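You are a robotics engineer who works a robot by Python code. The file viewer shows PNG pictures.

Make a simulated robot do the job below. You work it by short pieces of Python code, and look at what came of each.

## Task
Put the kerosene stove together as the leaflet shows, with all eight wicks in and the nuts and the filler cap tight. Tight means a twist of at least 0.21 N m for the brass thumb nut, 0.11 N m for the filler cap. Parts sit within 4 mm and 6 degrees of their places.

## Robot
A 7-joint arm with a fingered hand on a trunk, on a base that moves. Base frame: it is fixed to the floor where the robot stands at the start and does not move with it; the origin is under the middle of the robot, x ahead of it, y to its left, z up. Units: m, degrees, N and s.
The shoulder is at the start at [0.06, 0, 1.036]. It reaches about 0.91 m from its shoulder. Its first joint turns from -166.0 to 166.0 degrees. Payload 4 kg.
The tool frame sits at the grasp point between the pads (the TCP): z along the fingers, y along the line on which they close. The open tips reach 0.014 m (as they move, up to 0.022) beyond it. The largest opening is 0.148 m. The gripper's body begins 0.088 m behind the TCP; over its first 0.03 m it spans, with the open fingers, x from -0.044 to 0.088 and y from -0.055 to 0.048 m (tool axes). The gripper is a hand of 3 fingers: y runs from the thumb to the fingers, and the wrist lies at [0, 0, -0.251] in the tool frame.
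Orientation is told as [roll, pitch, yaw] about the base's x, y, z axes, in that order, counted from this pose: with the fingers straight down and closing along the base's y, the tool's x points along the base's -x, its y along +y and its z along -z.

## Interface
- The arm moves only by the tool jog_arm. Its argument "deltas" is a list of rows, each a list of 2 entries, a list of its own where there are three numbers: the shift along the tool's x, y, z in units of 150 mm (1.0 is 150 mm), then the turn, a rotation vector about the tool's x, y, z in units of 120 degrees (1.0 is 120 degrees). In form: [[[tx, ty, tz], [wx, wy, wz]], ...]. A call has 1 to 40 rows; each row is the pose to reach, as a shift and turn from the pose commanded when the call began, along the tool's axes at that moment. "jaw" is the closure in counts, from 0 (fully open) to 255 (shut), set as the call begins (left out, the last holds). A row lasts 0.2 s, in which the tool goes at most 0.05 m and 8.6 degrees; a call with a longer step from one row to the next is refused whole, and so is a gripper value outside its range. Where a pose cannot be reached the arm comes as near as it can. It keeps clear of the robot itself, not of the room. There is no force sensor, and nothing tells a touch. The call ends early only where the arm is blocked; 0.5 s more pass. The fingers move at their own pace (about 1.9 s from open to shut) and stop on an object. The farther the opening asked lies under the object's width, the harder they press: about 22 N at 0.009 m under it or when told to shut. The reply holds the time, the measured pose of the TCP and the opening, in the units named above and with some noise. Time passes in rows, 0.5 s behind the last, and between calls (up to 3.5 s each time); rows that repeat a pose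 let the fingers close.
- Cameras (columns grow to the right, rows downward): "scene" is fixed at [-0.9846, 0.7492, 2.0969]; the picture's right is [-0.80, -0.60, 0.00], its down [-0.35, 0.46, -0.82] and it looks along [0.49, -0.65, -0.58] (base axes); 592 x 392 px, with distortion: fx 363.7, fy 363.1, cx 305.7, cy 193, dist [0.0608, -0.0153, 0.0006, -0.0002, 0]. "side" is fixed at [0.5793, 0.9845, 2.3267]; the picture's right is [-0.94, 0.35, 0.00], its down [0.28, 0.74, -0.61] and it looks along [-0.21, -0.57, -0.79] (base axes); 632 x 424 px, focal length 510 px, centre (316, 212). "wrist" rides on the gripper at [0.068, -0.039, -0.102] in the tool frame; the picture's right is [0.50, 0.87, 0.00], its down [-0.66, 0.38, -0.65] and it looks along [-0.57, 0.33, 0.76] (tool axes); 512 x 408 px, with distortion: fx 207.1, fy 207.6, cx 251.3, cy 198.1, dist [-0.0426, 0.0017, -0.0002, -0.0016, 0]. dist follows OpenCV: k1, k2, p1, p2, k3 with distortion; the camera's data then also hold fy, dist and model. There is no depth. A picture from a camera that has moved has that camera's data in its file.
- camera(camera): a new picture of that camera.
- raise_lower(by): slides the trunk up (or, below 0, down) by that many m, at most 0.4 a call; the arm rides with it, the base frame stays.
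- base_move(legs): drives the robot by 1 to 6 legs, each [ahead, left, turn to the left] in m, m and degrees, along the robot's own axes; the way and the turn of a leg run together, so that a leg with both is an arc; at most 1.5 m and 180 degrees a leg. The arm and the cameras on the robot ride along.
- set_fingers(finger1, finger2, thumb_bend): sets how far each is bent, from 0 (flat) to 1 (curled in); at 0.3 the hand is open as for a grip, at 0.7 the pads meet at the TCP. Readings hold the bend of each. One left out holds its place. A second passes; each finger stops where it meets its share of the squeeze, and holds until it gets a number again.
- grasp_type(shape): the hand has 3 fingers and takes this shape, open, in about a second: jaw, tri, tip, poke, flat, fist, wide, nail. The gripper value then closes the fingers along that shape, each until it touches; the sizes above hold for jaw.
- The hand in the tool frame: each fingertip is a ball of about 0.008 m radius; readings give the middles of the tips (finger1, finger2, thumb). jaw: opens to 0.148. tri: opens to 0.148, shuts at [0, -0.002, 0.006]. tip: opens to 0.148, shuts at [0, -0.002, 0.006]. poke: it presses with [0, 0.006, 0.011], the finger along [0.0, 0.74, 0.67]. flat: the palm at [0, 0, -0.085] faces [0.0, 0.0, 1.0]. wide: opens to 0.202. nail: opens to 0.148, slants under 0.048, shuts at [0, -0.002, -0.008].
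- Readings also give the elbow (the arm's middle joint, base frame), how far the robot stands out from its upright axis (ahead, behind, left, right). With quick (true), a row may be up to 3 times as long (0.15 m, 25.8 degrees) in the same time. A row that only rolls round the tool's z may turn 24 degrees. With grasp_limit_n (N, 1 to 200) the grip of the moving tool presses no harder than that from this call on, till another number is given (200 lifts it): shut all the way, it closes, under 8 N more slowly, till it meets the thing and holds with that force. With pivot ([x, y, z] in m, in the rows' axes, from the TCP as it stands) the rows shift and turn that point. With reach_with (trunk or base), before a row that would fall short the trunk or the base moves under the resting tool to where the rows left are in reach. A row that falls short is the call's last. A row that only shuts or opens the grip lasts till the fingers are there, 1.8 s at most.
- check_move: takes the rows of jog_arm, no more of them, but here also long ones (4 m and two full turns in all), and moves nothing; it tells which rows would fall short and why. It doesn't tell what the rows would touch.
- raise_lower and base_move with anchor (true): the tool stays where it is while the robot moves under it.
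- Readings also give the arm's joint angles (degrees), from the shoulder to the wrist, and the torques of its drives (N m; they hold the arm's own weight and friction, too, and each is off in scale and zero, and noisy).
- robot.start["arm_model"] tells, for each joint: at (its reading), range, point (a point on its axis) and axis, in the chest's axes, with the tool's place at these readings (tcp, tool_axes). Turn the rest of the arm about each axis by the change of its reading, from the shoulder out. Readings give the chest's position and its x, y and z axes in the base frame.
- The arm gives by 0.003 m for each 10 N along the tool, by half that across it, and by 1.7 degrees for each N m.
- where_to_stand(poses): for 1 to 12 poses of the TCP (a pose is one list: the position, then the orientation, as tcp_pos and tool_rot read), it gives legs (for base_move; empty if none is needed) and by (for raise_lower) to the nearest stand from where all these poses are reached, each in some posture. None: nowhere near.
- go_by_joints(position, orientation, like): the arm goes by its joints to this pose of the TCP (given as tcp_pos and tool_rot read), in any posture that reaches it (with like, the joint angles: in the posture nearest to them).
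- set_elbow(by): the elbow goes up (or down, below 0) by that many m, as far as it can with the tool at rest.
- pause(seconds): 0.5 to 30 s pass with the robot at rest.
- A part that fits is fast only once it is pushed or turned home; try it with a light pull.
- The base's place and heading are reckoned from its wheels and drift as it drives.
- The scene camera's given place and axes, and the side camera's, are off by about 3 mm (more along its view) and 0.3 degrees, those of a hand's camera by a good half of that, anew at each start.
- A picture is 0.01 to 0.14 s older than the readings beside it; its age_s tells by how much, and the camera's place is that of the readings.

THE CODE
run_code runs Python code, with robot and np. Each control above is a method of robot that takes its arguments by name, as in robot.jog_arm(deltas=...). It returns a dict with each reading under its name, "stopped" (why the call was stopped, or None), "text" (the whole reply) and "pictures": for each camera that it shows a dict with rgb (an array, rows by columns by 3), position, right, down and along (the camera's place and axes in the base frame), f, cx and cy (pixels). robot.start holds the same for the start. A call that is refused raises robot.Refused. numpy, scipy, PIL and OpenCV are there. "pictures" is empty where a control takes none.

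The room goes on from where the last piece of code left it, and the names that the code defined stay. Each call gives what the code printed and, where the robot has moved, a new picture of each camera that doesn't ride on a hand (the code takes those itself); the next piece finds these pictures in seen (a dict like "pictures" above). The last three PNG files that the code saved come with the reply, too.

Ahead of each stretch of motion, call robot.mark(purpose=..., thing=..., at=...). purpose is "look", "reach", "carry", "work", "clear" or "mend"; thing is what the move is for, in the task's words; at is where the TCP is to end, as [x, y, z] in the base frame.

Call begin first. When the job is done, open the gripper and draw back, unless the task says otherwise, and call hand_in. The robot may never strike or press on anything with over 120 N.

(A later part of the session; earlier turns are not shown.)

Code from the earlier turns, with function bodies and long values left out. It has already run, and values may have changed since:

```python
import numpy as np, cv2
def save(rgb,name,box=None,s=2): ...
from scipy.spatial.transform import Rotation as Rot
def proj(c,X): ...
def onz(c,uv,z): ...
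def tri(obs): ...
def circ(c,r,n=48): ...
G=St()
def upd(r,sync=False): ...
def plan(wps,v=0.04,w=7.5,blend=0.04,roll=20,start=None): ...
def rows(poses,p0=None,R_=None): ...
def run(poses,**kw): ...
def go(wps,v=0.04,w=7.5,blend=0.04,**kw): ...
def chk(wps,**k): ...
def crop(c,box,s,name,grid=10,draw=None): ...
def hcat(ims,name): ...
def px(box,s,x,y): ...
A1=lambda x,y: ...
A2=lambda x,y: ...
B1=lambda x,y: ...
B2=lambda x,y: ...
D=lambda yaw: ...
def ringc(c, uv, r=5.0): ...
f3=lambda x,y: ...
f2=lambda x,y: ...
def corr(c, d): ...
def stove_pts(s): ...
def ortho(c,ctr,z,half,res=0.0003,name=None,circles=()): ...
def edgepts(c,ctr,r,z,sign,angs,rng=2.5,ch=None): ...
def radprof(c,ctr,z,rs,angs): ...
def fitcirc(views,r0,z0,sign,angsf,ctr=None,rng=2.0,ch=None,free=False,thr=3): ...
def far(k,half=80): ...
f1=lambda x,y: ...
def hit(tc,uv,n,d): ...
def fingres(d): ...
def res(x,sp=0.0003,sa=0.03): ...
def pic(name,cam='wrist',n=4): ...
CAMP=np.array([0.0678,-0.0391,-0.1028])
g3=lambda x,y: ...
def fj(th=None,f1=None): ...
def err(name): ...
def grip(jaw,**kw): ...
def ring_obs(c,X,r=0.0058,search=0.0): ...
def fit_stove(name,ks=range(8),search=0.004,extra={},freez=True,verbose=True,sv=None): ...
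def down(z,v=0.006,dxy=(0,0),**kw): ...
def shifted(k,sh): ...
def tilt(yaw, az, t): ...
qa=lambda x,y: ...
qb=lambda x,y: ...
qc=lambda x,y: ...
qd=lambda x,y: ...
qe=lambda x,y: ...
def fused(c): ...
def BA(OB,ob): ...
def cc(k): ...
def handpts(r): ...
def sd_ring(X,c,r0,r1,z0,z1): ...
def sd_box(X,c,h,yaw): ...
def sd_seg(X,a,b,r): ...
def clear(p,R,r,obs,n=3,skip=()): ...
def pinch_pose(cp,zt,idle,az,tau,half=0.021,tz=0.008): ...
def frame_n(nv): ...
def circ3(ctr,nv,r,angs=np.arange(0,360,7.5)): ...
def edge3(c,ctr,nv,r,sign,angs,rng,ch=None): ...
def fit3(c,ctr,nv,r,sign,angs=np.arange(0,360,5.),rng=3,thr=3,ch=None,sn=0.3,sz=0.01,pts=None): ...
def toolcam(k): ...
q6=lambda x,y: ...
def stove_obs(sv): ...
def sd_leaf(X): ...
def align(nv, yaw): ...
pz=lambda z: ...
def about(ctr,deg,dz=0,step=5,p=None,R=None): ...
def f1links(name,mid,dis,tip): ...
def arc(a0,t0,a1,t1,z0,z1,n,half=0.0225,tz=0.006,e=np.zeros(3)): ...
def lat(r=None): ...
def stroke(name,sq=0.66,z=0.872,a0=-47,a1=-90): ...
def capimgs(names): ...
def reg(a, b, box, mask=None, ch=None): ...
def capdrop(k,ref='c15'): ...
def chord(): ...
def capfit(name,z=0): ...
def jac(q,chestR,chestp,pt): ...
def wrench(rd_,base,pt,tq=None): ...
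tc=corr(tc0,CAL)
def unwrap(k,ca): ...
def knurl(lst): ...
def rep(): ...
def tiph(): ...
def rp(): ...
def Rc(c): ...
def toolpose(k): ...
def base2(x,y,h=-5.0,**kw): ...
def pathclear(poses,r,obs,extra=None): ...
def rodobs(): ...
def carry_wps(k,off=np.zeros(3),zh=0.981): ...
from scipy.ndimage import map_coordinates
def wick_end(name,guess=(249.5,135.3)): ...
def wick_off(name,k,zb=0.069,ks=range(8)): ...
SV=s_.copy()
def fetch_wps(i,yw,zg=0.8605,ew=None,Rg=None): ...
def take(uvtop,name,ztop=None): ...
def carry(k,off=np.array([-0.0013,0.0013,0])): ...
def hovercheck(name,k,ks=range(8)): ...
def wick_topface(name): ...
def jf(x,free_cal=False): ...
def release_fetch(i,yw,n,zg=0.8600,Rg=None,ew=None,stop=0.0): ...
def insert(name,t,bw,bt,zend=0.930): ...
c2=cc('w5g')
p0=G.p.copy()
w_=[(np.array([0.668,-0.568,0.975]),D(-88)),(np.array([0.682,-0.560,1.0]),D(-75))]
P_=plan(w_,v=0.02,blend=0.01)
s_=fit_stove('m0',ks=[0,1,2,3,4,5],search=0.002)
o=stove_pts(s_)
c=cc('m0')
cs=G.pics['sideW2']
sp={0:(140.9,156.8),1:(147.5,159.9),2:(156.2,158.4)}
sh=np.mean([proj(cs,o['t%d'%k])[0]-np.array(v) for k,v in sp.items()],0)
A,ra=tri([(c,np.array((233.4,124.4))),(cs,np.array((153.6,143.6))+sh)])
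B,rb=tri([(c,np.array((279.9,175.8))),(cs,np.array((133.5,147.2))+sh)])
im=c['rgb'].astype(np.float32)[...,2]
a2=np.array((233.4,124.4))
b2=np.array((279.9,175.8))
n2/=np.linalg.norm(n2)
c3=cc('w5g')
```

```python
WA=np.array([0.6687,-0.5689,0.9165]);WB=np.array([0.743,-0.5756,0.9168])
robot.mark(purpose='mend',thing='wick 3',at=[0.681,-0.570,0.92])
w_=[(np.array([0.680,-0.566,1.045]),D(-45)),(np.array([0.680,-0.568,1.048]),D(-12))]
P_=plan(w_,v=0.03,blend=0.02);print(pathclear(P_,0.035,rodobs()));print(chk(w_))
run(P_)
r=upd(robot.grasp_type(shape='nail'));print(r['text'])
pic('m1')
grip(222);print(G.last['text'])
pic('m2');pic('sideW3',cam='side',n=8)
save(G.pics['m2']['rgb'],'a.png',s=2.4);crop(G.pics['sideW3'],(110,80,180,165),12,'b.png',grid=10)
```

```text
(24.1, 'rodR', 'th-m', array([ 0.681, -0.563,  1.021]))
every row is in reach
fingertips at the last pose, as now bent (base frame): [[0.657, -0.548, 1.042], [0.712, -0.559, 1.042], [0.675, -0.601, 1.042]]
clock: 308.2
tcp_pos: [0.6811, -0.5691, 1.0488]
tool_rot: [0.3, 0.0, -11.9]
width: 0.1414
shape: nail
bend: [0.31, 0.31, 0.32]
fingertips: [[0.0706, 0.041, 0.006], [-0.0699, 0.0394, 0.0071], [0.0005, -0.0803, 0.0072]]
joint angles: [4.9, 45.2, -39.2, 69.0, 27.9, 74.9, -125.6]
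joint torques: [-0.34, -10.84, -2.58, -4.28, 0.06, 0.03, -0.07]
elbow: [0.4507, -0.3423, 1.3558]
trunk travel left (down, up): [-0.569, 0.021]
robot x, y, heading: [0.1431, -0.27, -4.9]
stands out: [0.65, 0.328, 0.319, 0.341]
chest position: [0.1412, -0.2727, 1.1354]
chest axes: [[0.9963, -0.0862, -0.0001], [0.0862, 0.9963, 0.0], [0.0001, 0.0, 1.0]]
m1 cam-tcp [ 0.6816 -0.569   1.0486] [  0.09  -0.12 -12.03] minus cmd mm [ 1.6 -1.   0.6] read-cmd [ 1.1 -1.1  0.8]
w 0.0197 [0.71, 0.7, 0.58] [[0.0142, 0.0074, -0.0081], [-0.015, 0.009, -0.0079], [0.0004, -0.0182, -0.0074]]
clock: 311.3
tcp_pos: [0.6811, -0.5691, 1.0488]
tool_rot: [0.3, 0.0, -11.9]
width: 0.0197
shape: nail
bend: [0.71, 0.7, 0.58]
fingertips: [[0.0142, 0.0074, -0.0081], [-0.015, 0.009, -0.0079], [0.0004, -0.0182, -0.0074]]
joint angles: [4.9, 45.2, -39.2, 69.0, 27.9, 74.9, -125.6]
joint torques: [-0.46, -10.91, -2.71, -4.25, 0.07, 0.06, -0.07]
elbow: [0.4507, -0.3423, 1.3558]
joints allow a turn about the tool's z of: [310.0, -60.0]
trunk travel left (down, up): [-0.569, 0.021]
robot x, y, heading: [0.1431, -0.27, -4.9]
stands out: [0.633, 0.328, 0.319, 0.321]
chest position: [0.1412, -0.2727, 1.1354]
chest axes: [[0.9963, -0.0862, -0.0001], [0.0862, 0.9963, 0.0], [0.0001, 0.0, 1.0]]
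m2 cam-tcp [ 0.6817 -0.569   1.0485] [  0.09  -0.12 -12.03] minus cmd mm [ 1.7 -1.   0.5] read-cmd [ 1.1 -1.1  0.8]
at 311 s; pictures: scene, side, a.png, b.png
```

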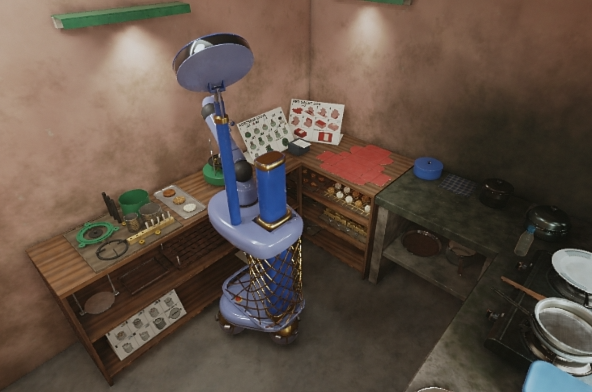

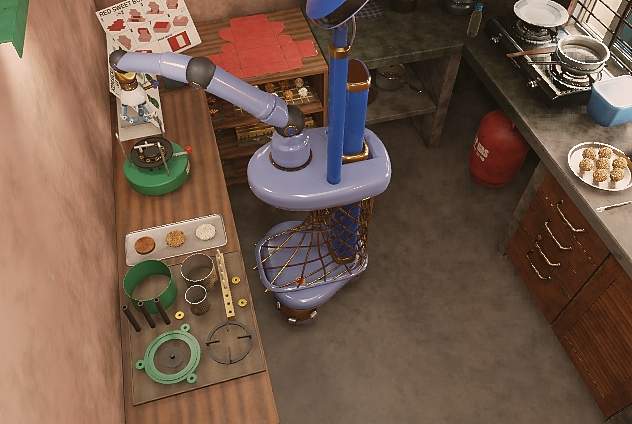

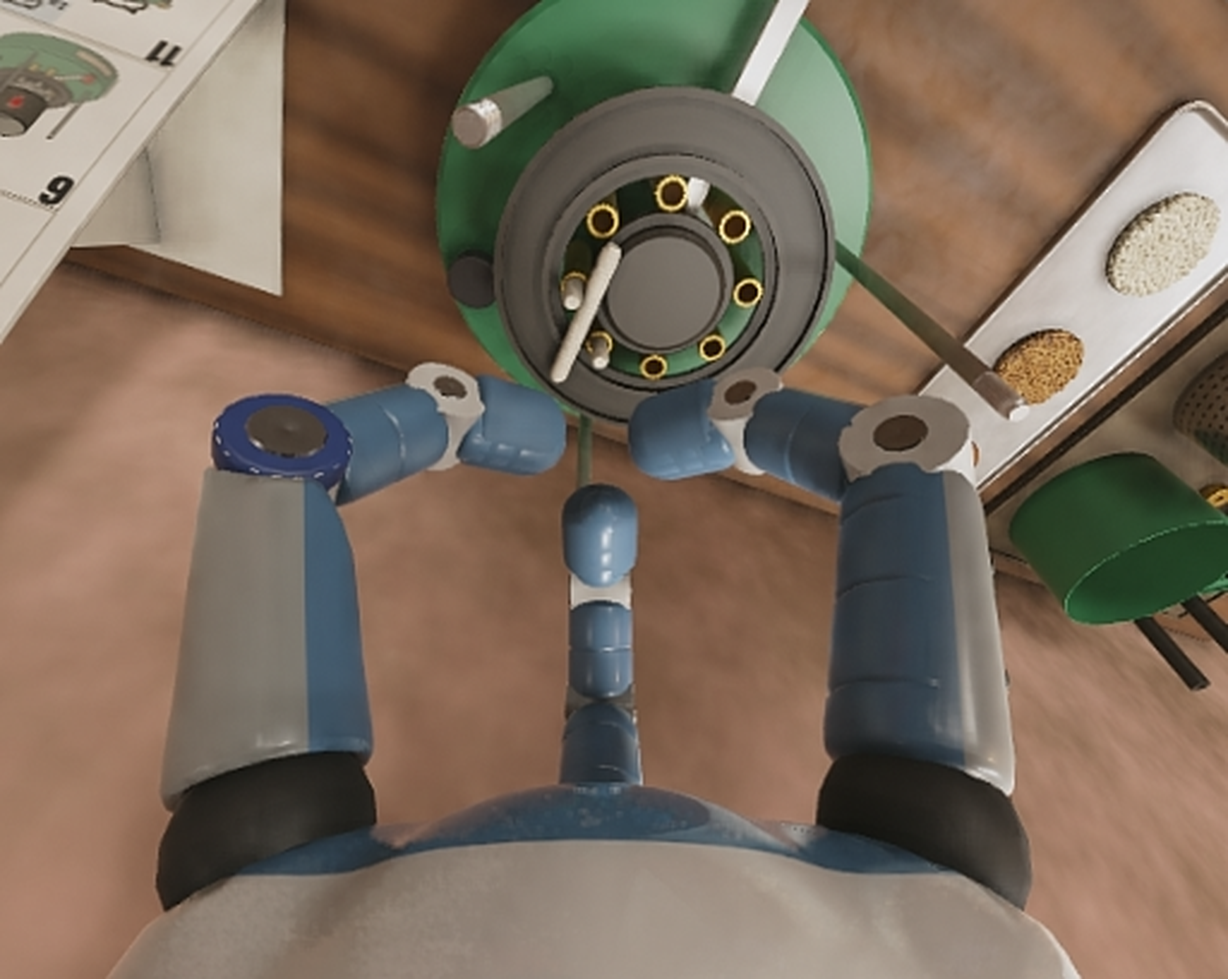

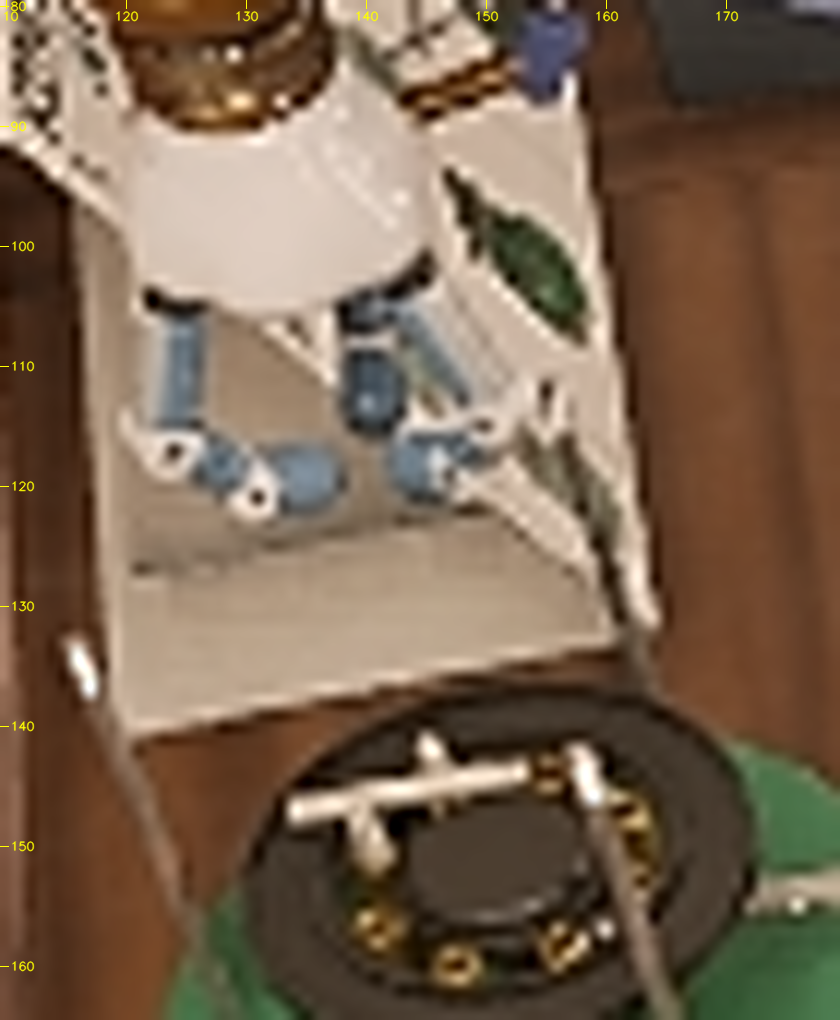

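```python
pic('m2',n=12)
ft=np.array(G.last['fingertips'])
crop(toolcam('m2'),(160,135,340,255),8,'a.png',draw=[(f_[None],(255,0,0)) for f_ in ft])
c=cc('m2');c0=cc('m0')
crop(c,(215,85,285,170),12,'b.png',draw=[(WA[None],(255,0,0)),(WB[None],(255,0,0))])
```

```text
m2 cam-tcp [ 0.6817 -0.569   1.0485] [  0.09  -0.12 -12.03] minus cmd mm [ 1.7 -1.   0.5] read-cmd [ 1.1 -1.1  0.8]
at 311 s; pictures: a.png, b.png
```

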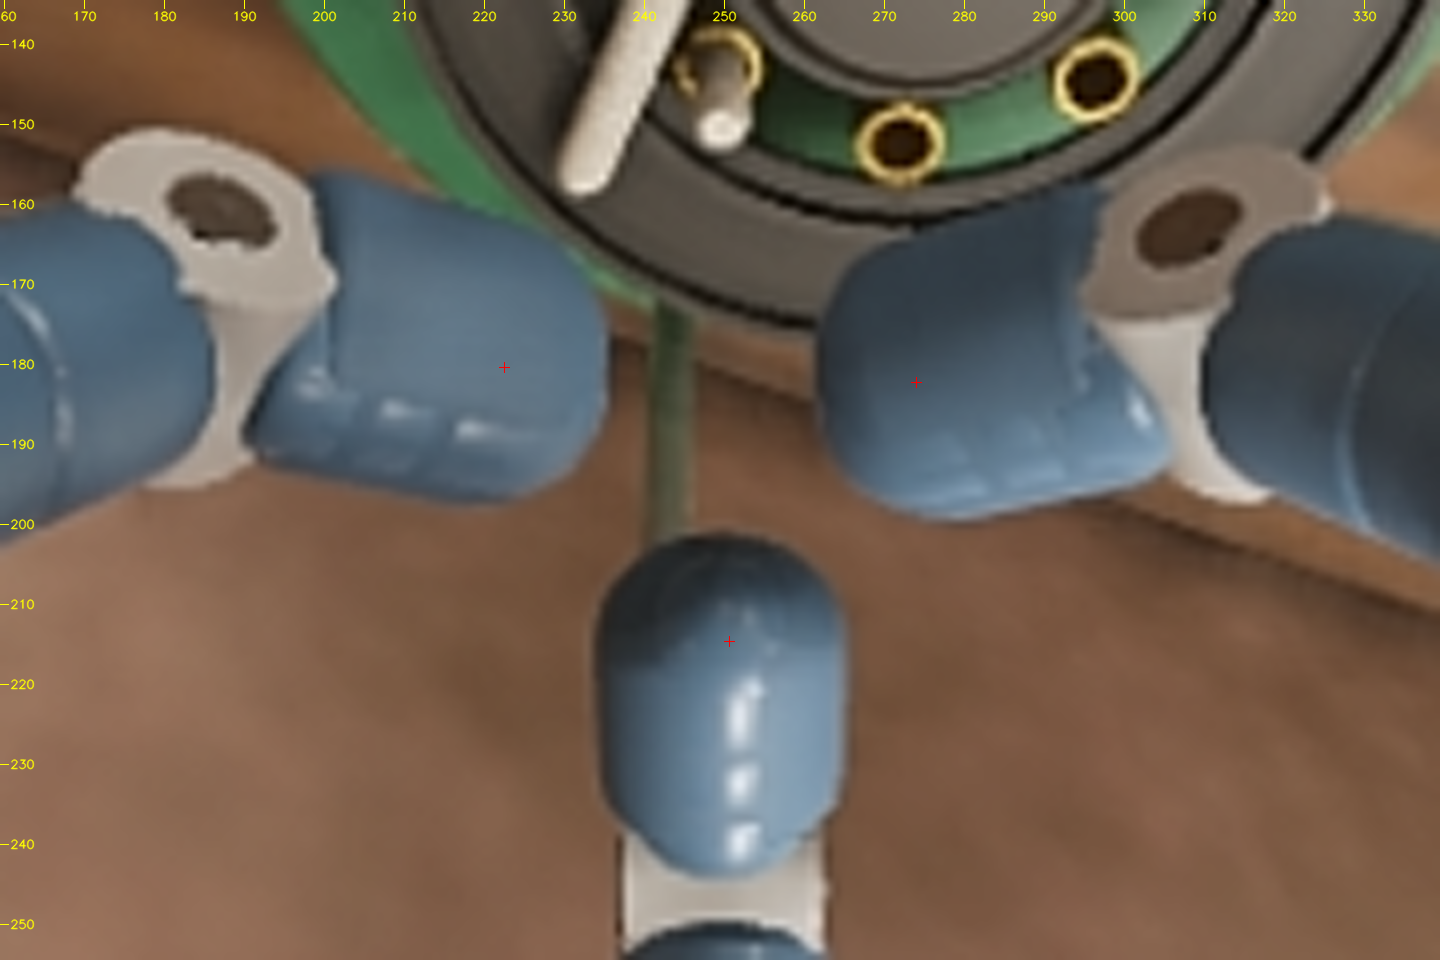

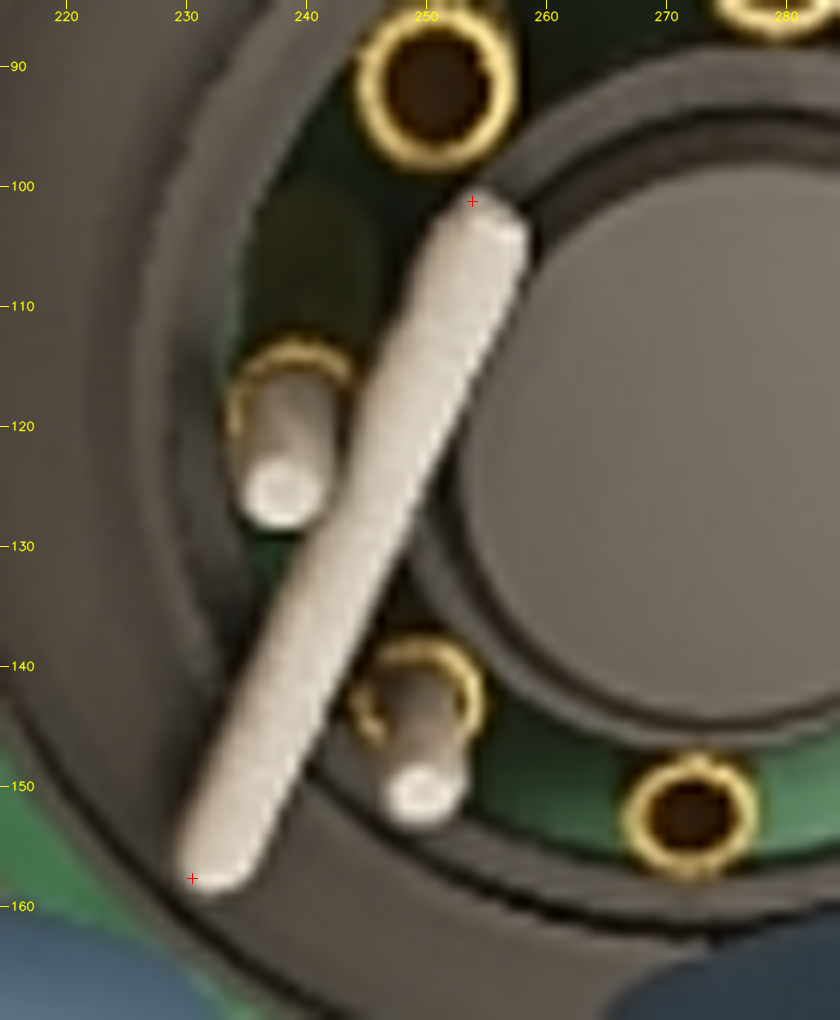

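```python
def aligned(name,ks):
    # camera shifted so that the tubes match SV
    s=fit_stove(name,ks=ks,search=0.002,verbose=False);c=dict(cc(name));d=np.r_[s[:2]-SV[:2],s[4]-SV[4]];c['position']=c['position']-d;print(name,'shift',(d*1e3).round(2),'yaw',round(s[2]-SV[2],2));return c
ca=aligned('m0',[0,1,2,3,4,5]);cb=aligned('m2',[0,1,2,3,4,5])
A,ra=tri([(ca,np.array((233.4,124.4))),(cb,np.array((255.6,102.3)))]);B,rb=tri([(ca,np.array((279.9,175.8))),(cb,np.array((231.9,157.6)))])
print(A,ra,B,rb,np.linalg.norm(A-B))
T6,r6=tri([(ca,np.array((245.8,155.6))),(cb,np.array((238.0,125.4)))]);T7,r7=tri([(ca,np.array((280.0,158.6))),(cb,np.array((249.8,150.6)))]);print(T6,r6,T7,r7)
cg=aligned('w5g',[0,1,2,3,4]);ch=aligned('w6g',[0,1,2,3,4,5]);ci=aligned('w7g',[0,1,2,3,4,5])
ctr=SV[:2]
def dr(c): return [(circ(np.r_[ctr,z],r,96),col) for r,z,col in ((0.027,0.9145,(255,0,0)),(0.030,0.9115,(0,255,0)),(0.030,0.905,(0,255,255)),(0.035,0.905,(0,0,255)),(0.0555,0.9125,(255,0,255)),(0.058,0.9125,(255,255,0)))]
hcat([crop(ca,(200,50,340,190),6,None,draw=dr(ca)),crop(cb,(215,65,335,185),7,None,draw=dr(cb))],'a.png')
hcat([crop(cg,(200,10,410,200),4.5,None,draw=dr(cg)),crop(ch,(110,0,320,190),4.5,None,draw=dr(ch))],'b.png')
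```

```text
m0 shift [ 0.31 -0.33  1.07] yaw 0.16
m2 shift [0.71 1.64 0.49] yaw 0.02
[ 0.6683 -0.5685  0.916 ] [array([0., 0.]), array([ 0., -0.])] [ 0.7428 -0.5755  0.9149] [array([-0.2, -0.2]), array([-0. ,  0.2])] 0.0747874481190622
[ 0.6955 -0.5801  0.9243] [array([-0., -0.]), array([-0.,  0.])] [ 0.7206 -0.5584  0.9257] [array([-0.1, -0.2]), array([-0. ,  0.2])]
w5g shift [0.37 0.1  0.15] yaw -0.05
w6g shift [-0.66  0.81 -0.12] yaw -0.11
w7g shift [ 0.25  0.48 -0.3 ] yaw -0.06
at 311 s; pictures: a.png, b.png
```

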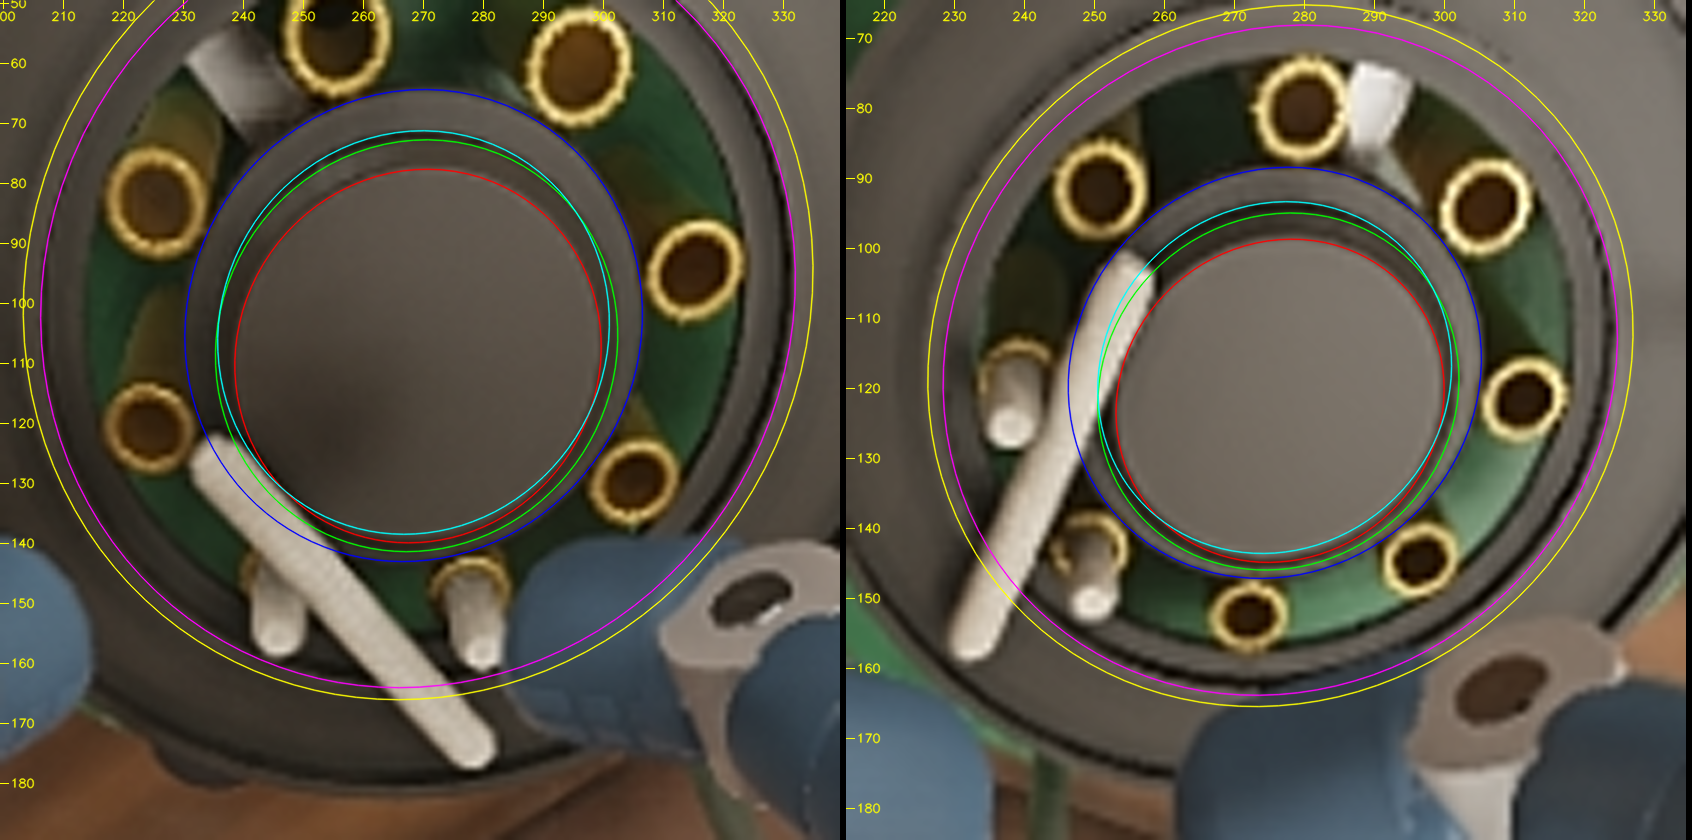

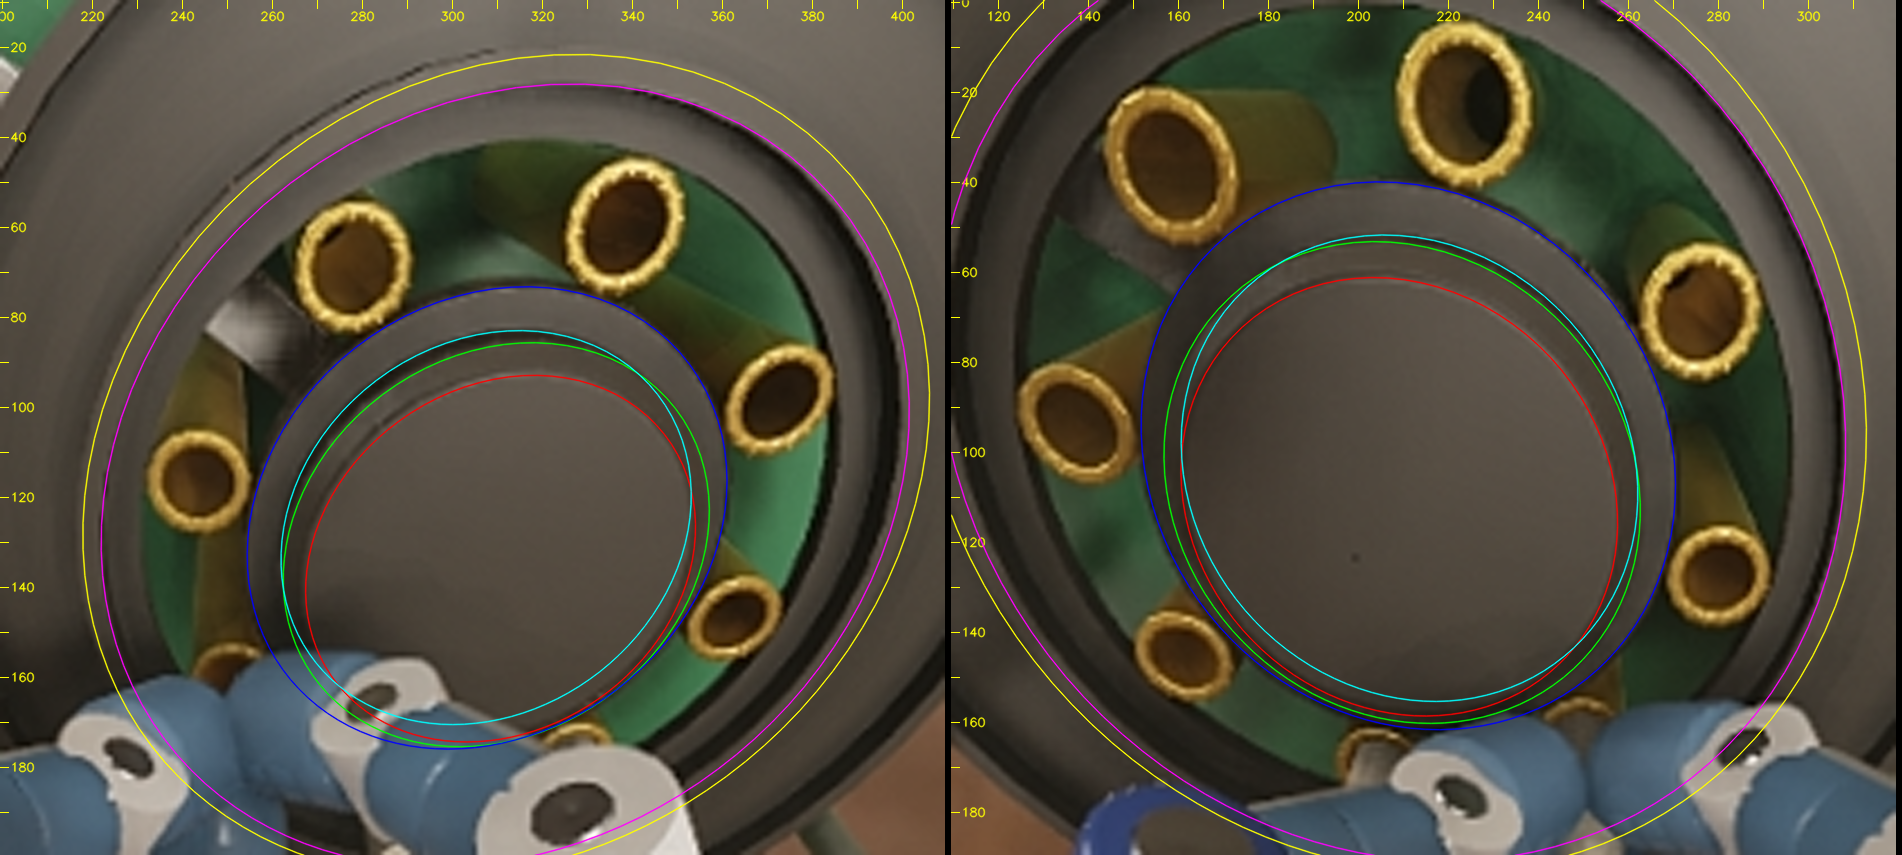

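```python
WA=A.copy();WB=B.copy();uw=(WB-WA)/np.linalg.norm(WB-WA)
def leanR(yaw,deg):
    # lean about the wick axis so that the hand's top goes to -y
    return Rot.from_rotvec(uw*np.radians(deg)).as_matrix()@D(yaw)
Rg=leanR(0,15);print(Rg)
xg=0.0137
wc=WA+uw*xg
# tips in tool frame
f1t=np.array([0.0091,0.0052,0.006]);f2t=f1t*[-1,1,1];tht=np.array([0,-0.0225,0.006])
wt=np.array([0,0.0052-0.0115-0.0015,0.006+0.0035])   # wick axis in tool frame
pg=wc-Rg@wt
print('TCP',pg)
for n_,t in (('f1',f1t),('f2',f2t),('th',tht)):
    q=pg+Rg@t;d=q-WA;perp=np.linalg.norm(d-(d@uw)*uw)
    print(n_,q.round(4),'radial',np.hypot(*(q[:2]-SV[:2])).round(4),'along',(d@uw).round(4),'perp',perp.round(4),'t6',np.hypot(*(q[:2]-T6[:2])).round(4))
cx=SV[:2]
BO={'boss':lambda X:sd_ring(X,cx,0,0.027,0.90,0.9143),'lip':lambda X:sd_ring(X,cx,0.055,0.058,0.90,0.9115),'olip':lambda X:sd_ring(X,cx,0.079,0.082,0.90,0.9125),'floor':lambda X:sd_ring(X,cx,0.051,0.082,0.90,0.905),
    'w6':lambda X:sd_seg(X,[T6[0],T6[1],0.9],[T6[0],T6[1],0.921],0.004),'w7':lambda X:sd_seg(X,[T7[0],T7[1],0.9],[T7[0],T7[1],0.921],0.004)}
BO.update(rodobs())
for yw in (-5,0,5):
  for ln in (12,15):
    R_=leanR(yw,ln);p_=wc-R_@wt
    print(yw,ln,clear(p_,R_,[0.0105,0.0105,0.0225],BO,n=7))
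def horizR(phi,pitch=0):
    z=np.array([np.cos(np.radians(phi))*np.cos(np.radians(pitch)),np.sin(np.radians(phi))*np.cos(np.radians(pitch)),-np.sin(np.radians(pitch))])
    x=np.array([0,0,1.])-z*z[2];x/=np.linalg.norm(x);return np.c_[x,np.cross(z,x),z]
o=stove_pts(SV)
for k,phi in ((1,-90),(1,-110),(3,-20),(3,0),(4,0),(2,-90),(0,-110)):
    R_=horizR(phi,5);p_=o['t%d'%k]+[0,0,0.052]-R_@np.array([0,-0.006,0.009])
    print(k,phi,clear(p_,R_,[0.0105,0.0105,0.02],BO,n=3))
    print('   ',robot.check_move(deltas=rows([(p_+[0,0,0.1],R_),(p_,R_)]))['text'][:400])
```

```text
[[-0.9997  0.0006  0.0248]
 [ 0.007   0.9662  0.2576]
 [-0.0238  0.2577 -0.9659]]
TCP [ 0.6817 -0.5647  0.927 ]
f1 [ 0.6728 -0.558   0.9224] radial 0.0226 along 0.0034 perp 0.0125 t6 0.0317
f2 [ 0.691  -0.5582  0.9228] radial 0.0216 along 0.0215 perp 0.0143 t6 0.0224
th [ 0.6819 -0.5849  0.9154] radial 0.0469 along 0.015 perp 0.0151 t6 0.0144
-5 12 [(-0.5, 'boss', 'f1-d'), (1.0, 'lip', 'th-d'), (3.4, 'w6', 'th-d'), (3.7, 'floor', 'th-d'), (4.2, 'rodR', 'cam'), (10.0, 'w7', 'f2-d'), (17.3, 'olip', 'th-d')]
-5 15 [(0.1, 'boss', 'f1-d'), (0.2, 'lip', 'th-d'), (3.0, 'floor', 'th-d'), (3.4, 'w6', 'th-d'), (4.2, 'rodR', 'cam'), (10.5, 'w7', 'f2-d'), (15.6, 'olip', 'th-d')]
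0 12 [(-0.7, 'boss', 'f1-d'), (1.0, 'lip', 'th-d'), (2.2, 'w6', 'th-d'), (3.6, 'rodR', 'cam'), (3.7, 'floor', 'th-d'), (11.7, 'w7', 'f2-d'), (17.3, 'olip', 'th-d')]
0 15 [(-0.1, 'boss', 'f1-d'), (0.2, 'lip', 'th-d'), (2.2, 'w6', 'th-d'), (3.0, 'floor', 'th-d'), (5.5, 'rodR', 'cam'), (12.1, 'w7', 'f2-d'), (15.6, 'olip', 'th-d')]
5 12 [(-0.9, 'boss', 'f1-d'), (1.0, 'lip', 'th-d'), (1.0, 'w6', 'th-d'), (3.8, 'floor', 'th-d'), (4.9, 'rodR', 'cam'), (13.5, 'w7', 'f2-d'), (17.5, 'olip', 'th-d')]
5 15 [(-0.4, 'boss', 'f1-d'), (0.2, 'lip', 'th-d'), (1.0, 'w6', 'th-d'), (3.1, 'floor', 'th-d'), (7.9, 'rodR', 'body'), (13.9, 'w7', 'f2-d'), (15.8, 'olip', 'th-d')]
1 -90 [(3.8, 'olip', 'f2-m'), (10.8, 'floor', 'f2-m'), (13.0, 'lip', 'f2-m')]
    every row is in reach
fingertips at the last pose, as now bent (base frame): [[0.692, -0.486, 0.973], [0.691, -0.483, 0.944], [0.718, -0.484, 0.959]]
1 -110 [(6.1, 'olip', 'f2-m'), (13.2, 'floor', 'f2-m'), (15.2, 'lip', 'f2-m')]
    every row is in reach
fingertips at the last pose, as now bent (base frame): [[0.698, -0.482, 0.973], [0.698, -0.479, 0.944], [0.723, -0.49, 0.959]]
3 -20 [(6.1, 'olip', 'f2-m'), (13.2, 'floor', 'f2-m'), (15.2, 'lip', 'f2-m')]
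    every row is in reach
fingertips at the last pose, as now bent (base frame): [[0.628, -0.526, 0.972], [0.625, -0.526, 0.943], [0.636, -0.501, 0.958]]
3 0 [(3.8, 'olip', 'f2-m'), (10.8, 'floor', 'f2-m'), (13.0, 'lip', 'f2-m')]
    every row is in reach
fingertips at the last pose, as now bent (base frame): [[0.632, -0.532, 0.972], [0.629, -0.533, 0.943], [0.63, -0.506, 0.958]]
4 0 [(7.6, 'olip', 'f2-m'), (14.7, 'floor', 'f2-m'), (17.5, 'lip', 'f2-m')]
    every row is in reach
fingertips at the last pose, as now bent (base frame): [[0.628, -0.565, 0.972], [0.626, -0.566, 0.943], [0.627, -0.539, 0.958]]
2 -90 [(-13.5, 'rodL', 'f1-p'), (7.6, 'olip', 'f2-m'), (14.7, 'floor', 'f2-m')]
    every row is in reach
fingertips at the last pose, as now bent (base frame): [[0.659, -0.482, 0.973], [0.658, -0.479, 0.944], [0.685, -0.481, 0.959]]
0 -110 [(0.3, 'olip', 'f2-p'), (7.8, 'floor', 'f2-p'), (9.1, 'lip', 'f2-m')]
    every row is in reach
fingertips at the last pose, as now bent (base frame): [[0.719, -0.508, 0.973], [0.719, -0.505, 0.944], [0.743, -0.515, 0.959]]
at 311 s; pictures: scene, side
```

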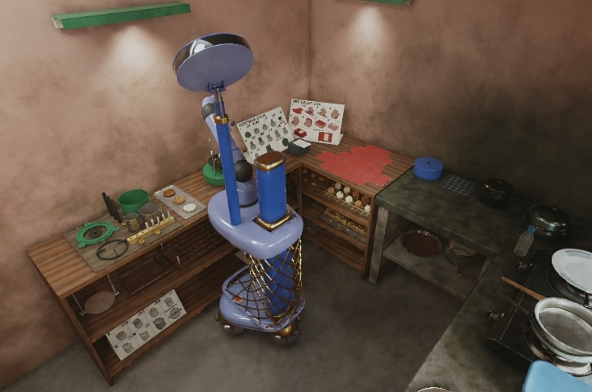

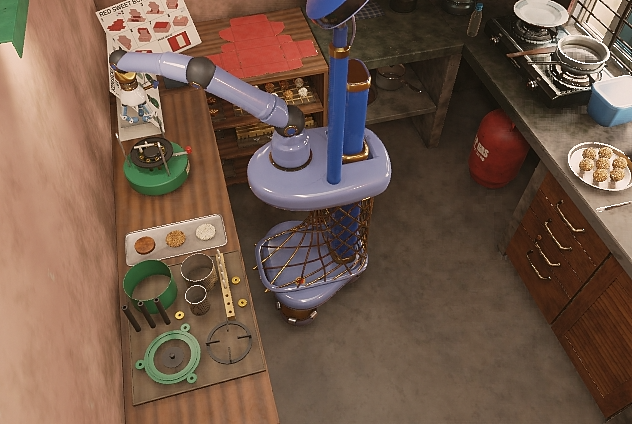

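```python
r=upd(robot.set_fingers(finger1=0.687,finger2=0.687,thumb_bend=0.624));print(r['shape'],r['bend'],r['fingertips'])
ft=np.array(r['fingertips'])
if abs(ft[:,2]-0.006).max()<0.003:
    Rg=leanR(-4,15);pg=wc-Rg@wt;e=np.array([0.0014,-0.0011,0.0005])
    w_=[(pg-e+[0,0,0.085],Rg),(pg-e+[0,0,0.02],Rg)]
    P_=plan(w_,v=0.02,blend=0.02);print(pathclear(P_,[0.0105,0.0105,0.0225],BO))
    run(P_,grasp_limit_n=10);print(G.last['fingertips'])
    pic('m3');c=cc('m3')
    crop(c,(190,100,330,220),8,'a.png',draw=[(WA[None],(255,0,0)),(WB[None],(255,0,0)),(T6[None],(0,255,0)),(T7[None],(0,255,0))])
    save(c['rgb'],'b.png',s=2)
```

```text
fingers [0.73, 0.73, 0.63] [[0.0065, 0.0019, -0.0033], [-0.0066, 0.0026, -0.0025], [-0.0002, -0.014, -0.0036]]
at 313 s; pictures: scene, side
```

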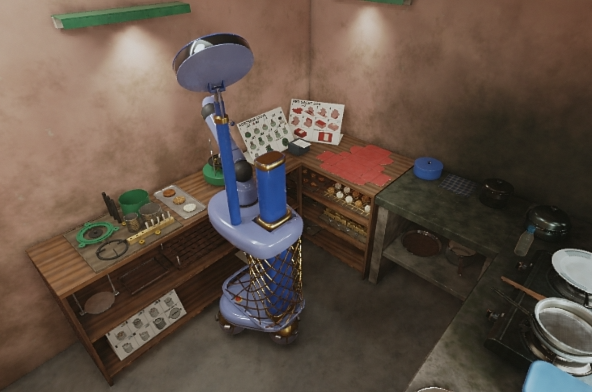

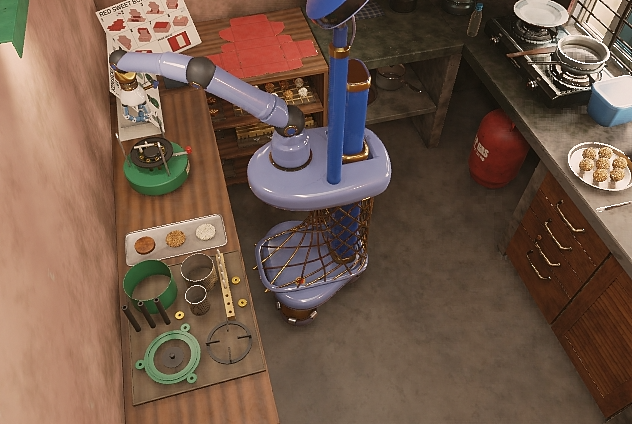

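```python
r=upd(robot.set_fingers(thumb_bend=0.615));print(r['shape'],r['bend'],r['fingertips'])
pic('m3a');ft=np.array(r['fingertips'])
crop(toolcam('m3a'),(160,135,340,255),7,'a.png',draw=[(f_[None],(255,0,0)) for f_ in ft])
```

```text
fingers [0.68, 0.68, 0.61] [[0.0092, 0.0063, 0.0055], [-0.01, 0.0055, 0.0057], [-0.0001, -0.0206, 0.0046]]
m3a cam-tcp [ 0.6816 -0.569   1.0485] [  0.09  -0.12 -12.03] minus cmd mm [ 1.6 -1.   0.5] read-cmd [ 1.1 -1.1  0.8]
at 314 s; pictures: scene, side, a.png
```

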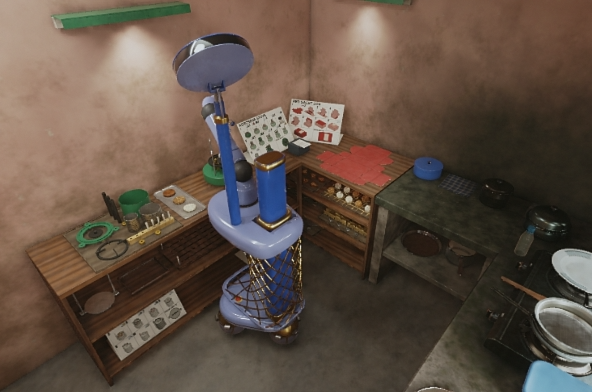

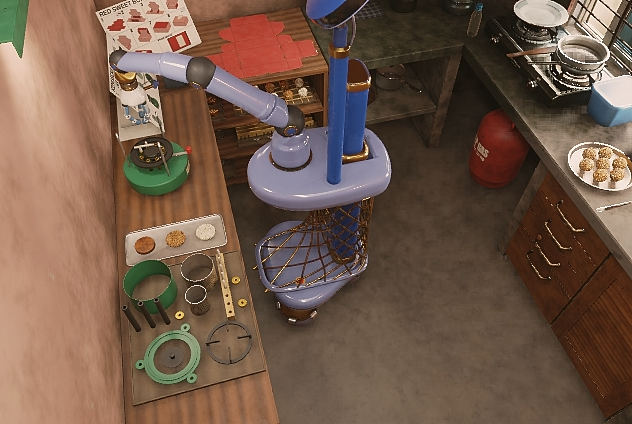

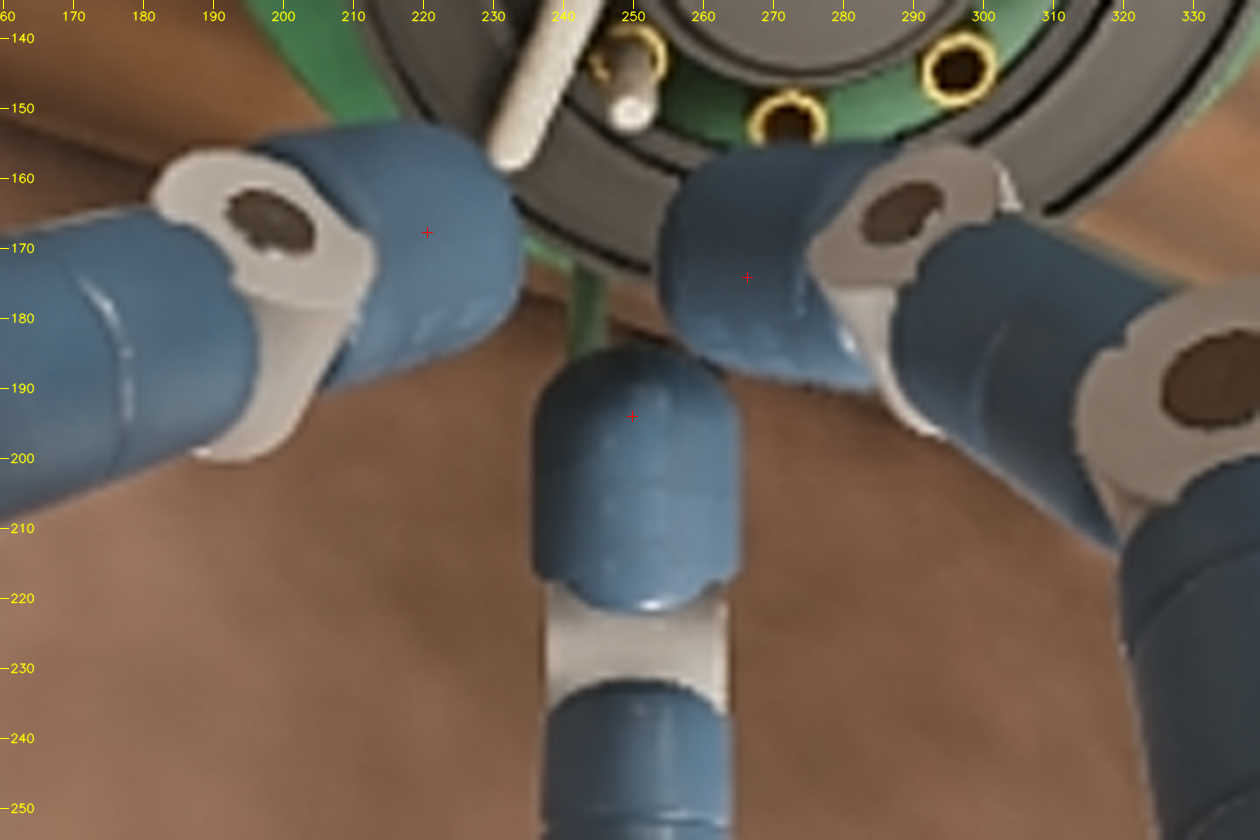

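```python
r=upd(robot.set_fingers(thumb_bend=0.605));print(r['shape'],r['bend'],r['fingertips'])
wt=np.array([0,0.0058-0.0115-0.002,0.006+0.0035])
Rg=leanR(-4,15);pg=wc-Rg@wt;e=np.array([0.0014,-0.0011,0.0005])
w_=[(pg-e+[0,0,0.085],Rg),(pg-e+[0,0,0.016],Rg)]
P_=plan(w_,v=0.02,blend=0.02);print(pathclear(P_,[0.0105,0.0105,0.0225],BO))
run(P_,grasp_limit_n=10);print(G.last['fingertips'])
pic('m3');c=cc('m3')
crop(c,(190,100,330,220),8,'a.png',draw=[(WA[None],(255,0,0)),(WB[None],(255,0,0)),(T6[None],(0,255,0)),(T7[None],(0,255,0))])
save(c['rgb'],'b.png',s=2)
```

```text
fingers [0.68, 0.68, 0.6] [[0.0092, 0.0063, 0.0055], [-0.01, 0.0055, 0.0057], [0.0002, -0.0258, 0.0053]]
(7.0, 'w6', 'th-d', array([ 0.681, -0.564,  0.943]))
[[0.0092, 0.0063, 0.0055], [-0.01, 0.0055, 0.0057], [0.0002, -0.0258, 0.0053]]
m3 cam-tcp [ 0.6831 -0.5653  0.9424] [15.01 -0.81 -4.34] minus cmd mm [ 2.3 -1.6 -0.1] read-cmd [ 2.1 -1.6  0.5]
at 317 s; pictures: scene, side, a.png, b.png
```

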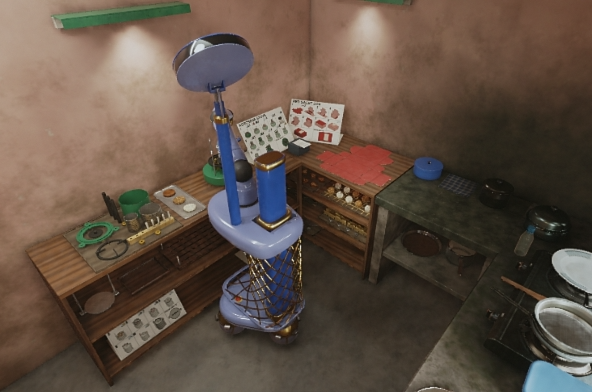

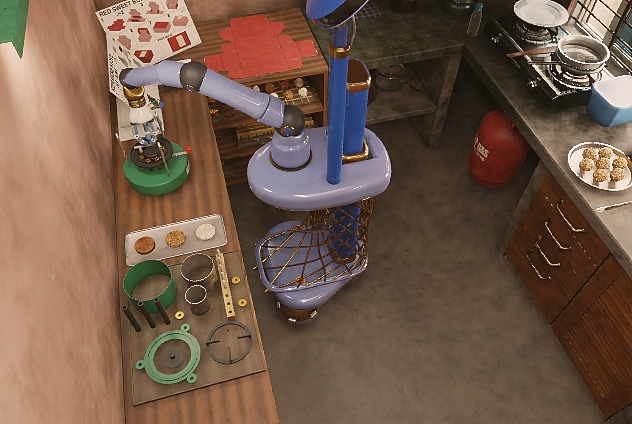

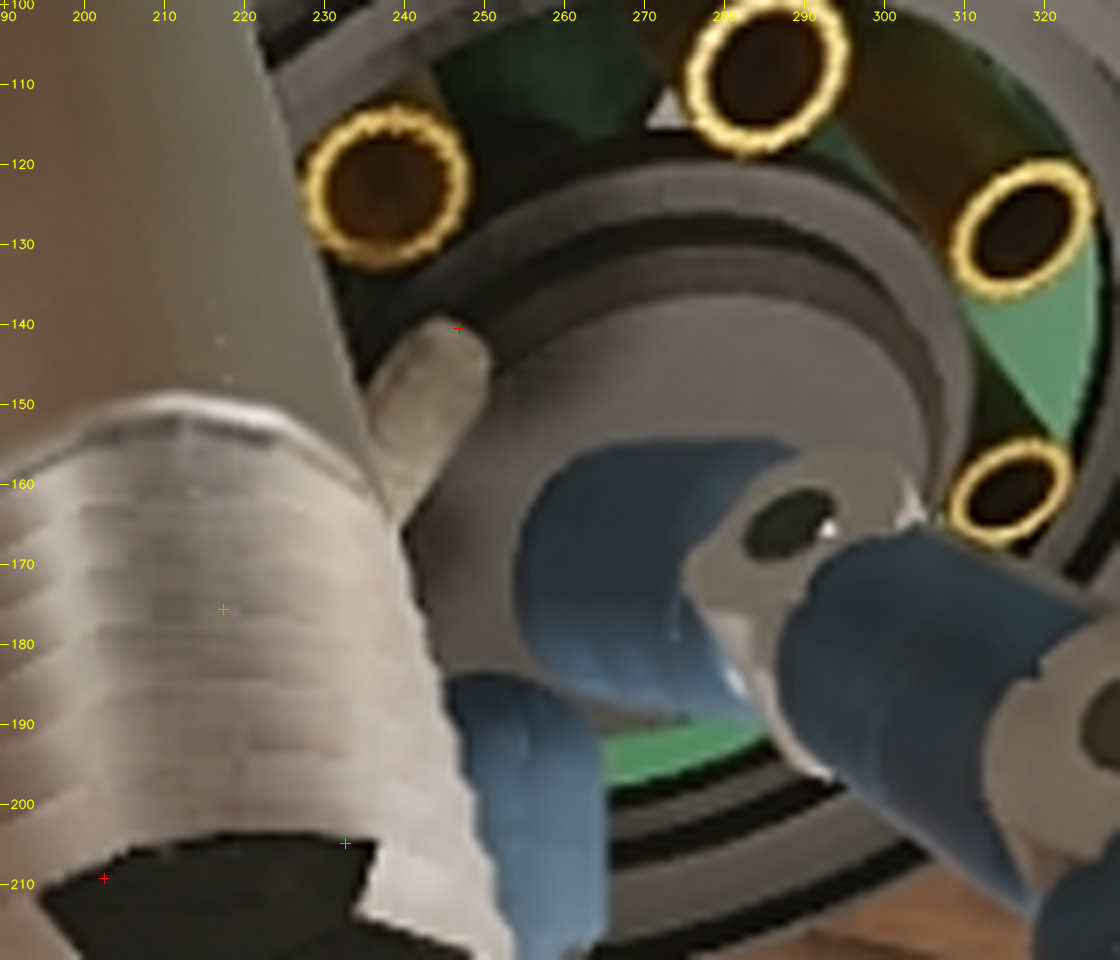

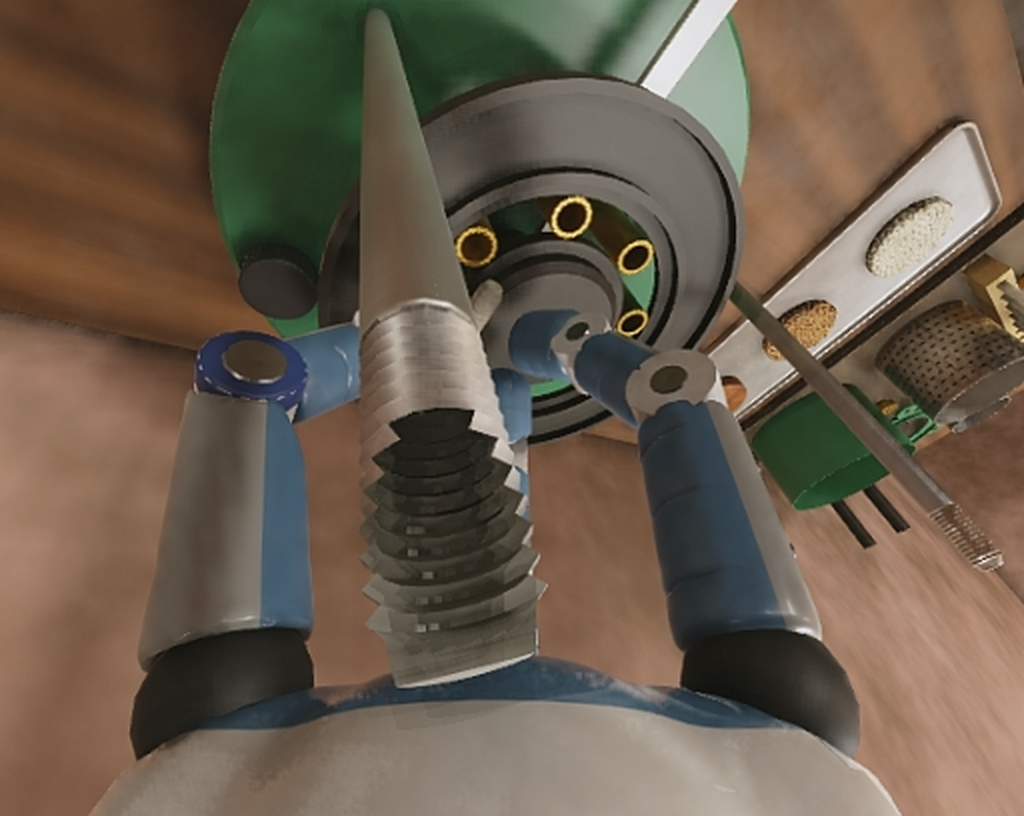

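```python
cs=G.pics['sideW3'];p_,R_=toolpose('m2')
nrm=R_@np.array([0.5,0.866,0]);rad=R_@np.array([0.866,-0.5,0])
def inplane(uv):
    X=hit(cs,np.array(uv)+sh,nrm,nrm@p_);d=X-p_;return round(d@rad,4),round(-d[2],4)
for nm,uv in (('bracket root low',(143.5,89.6)),('bracket root mid',(143,88)),('bracket end low',(152.5,86.8)),('bracket end mid',(152,85.3)),('cube',(155,82.6)),('cube low',(154,86))): print(nm,inplane(uv))
print(proj(cs,(p_+R_@CAMP)[None])-sh)
c=aligned('m3',[2,3,4,5]);pm=np.array(c['position']);Rm=Rc(c).T@Rc(tc);pm=pm-Rm@tc['position']
print('TCP in SV frame',pm,'target',pg, 'diff',((pg-pm)*1e3).round(1))
print('A px',proj(c,WA[None]))
rR=stove_pts(SV)['rodR']
for dz in (0,-0.016):
    for R2 in (Rm,leanR(-11,15)):
        q=R2.T@(rR-(pm+[0,0,dz]));print(dz,'rod top radial',round(q@[0.866,-0.5,0],4),'lat',round(q@[0.5,0.866,0],4),'z',round(q[2],4))
pic('sideW4',cam='side',n=8);crop(G.pics['sideW4'],(120,90,180,165),13,'a.png',grid=10)
```

```text
bracket root low (np.float64(0.0437), np.float64(-0.113))
bracket root mid (np.float64(0.0438), np.float64(-0.12))
bracket end low (np.float64(0.0778), np.float64(-0.1085))
bracket end mid (np.float64(0.0777), np.float64(-0.1152))
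cube (np.float64(0.091), np.float64(-0.1206))
cube low (np.float64(0.0839), np.float64(-0.1091))
[[153.0207  88.0514]]
m3 shift [1.5  0.71 0.26] yaw -0.09
TCP in SV frame [ 0.6816 -0.566   0.9424] target [ 0.6823 -0.5648  0.927 ] diff [  0.7   1.2 -15.4]
A px [[247.0519 142.9716]]
0 rod top radial 0.0598 lat -0.0012 z -0.0952
0 rod top radial 0.0598 lat -0.0084 z -0.0949
-0.016 rod top radial 0.0575 lat 0.0022 z -0.1107
-0.016 rod top radial 0.0581 lat -0.0046 z -0.1103
at 317 s; pictures: a.png
```

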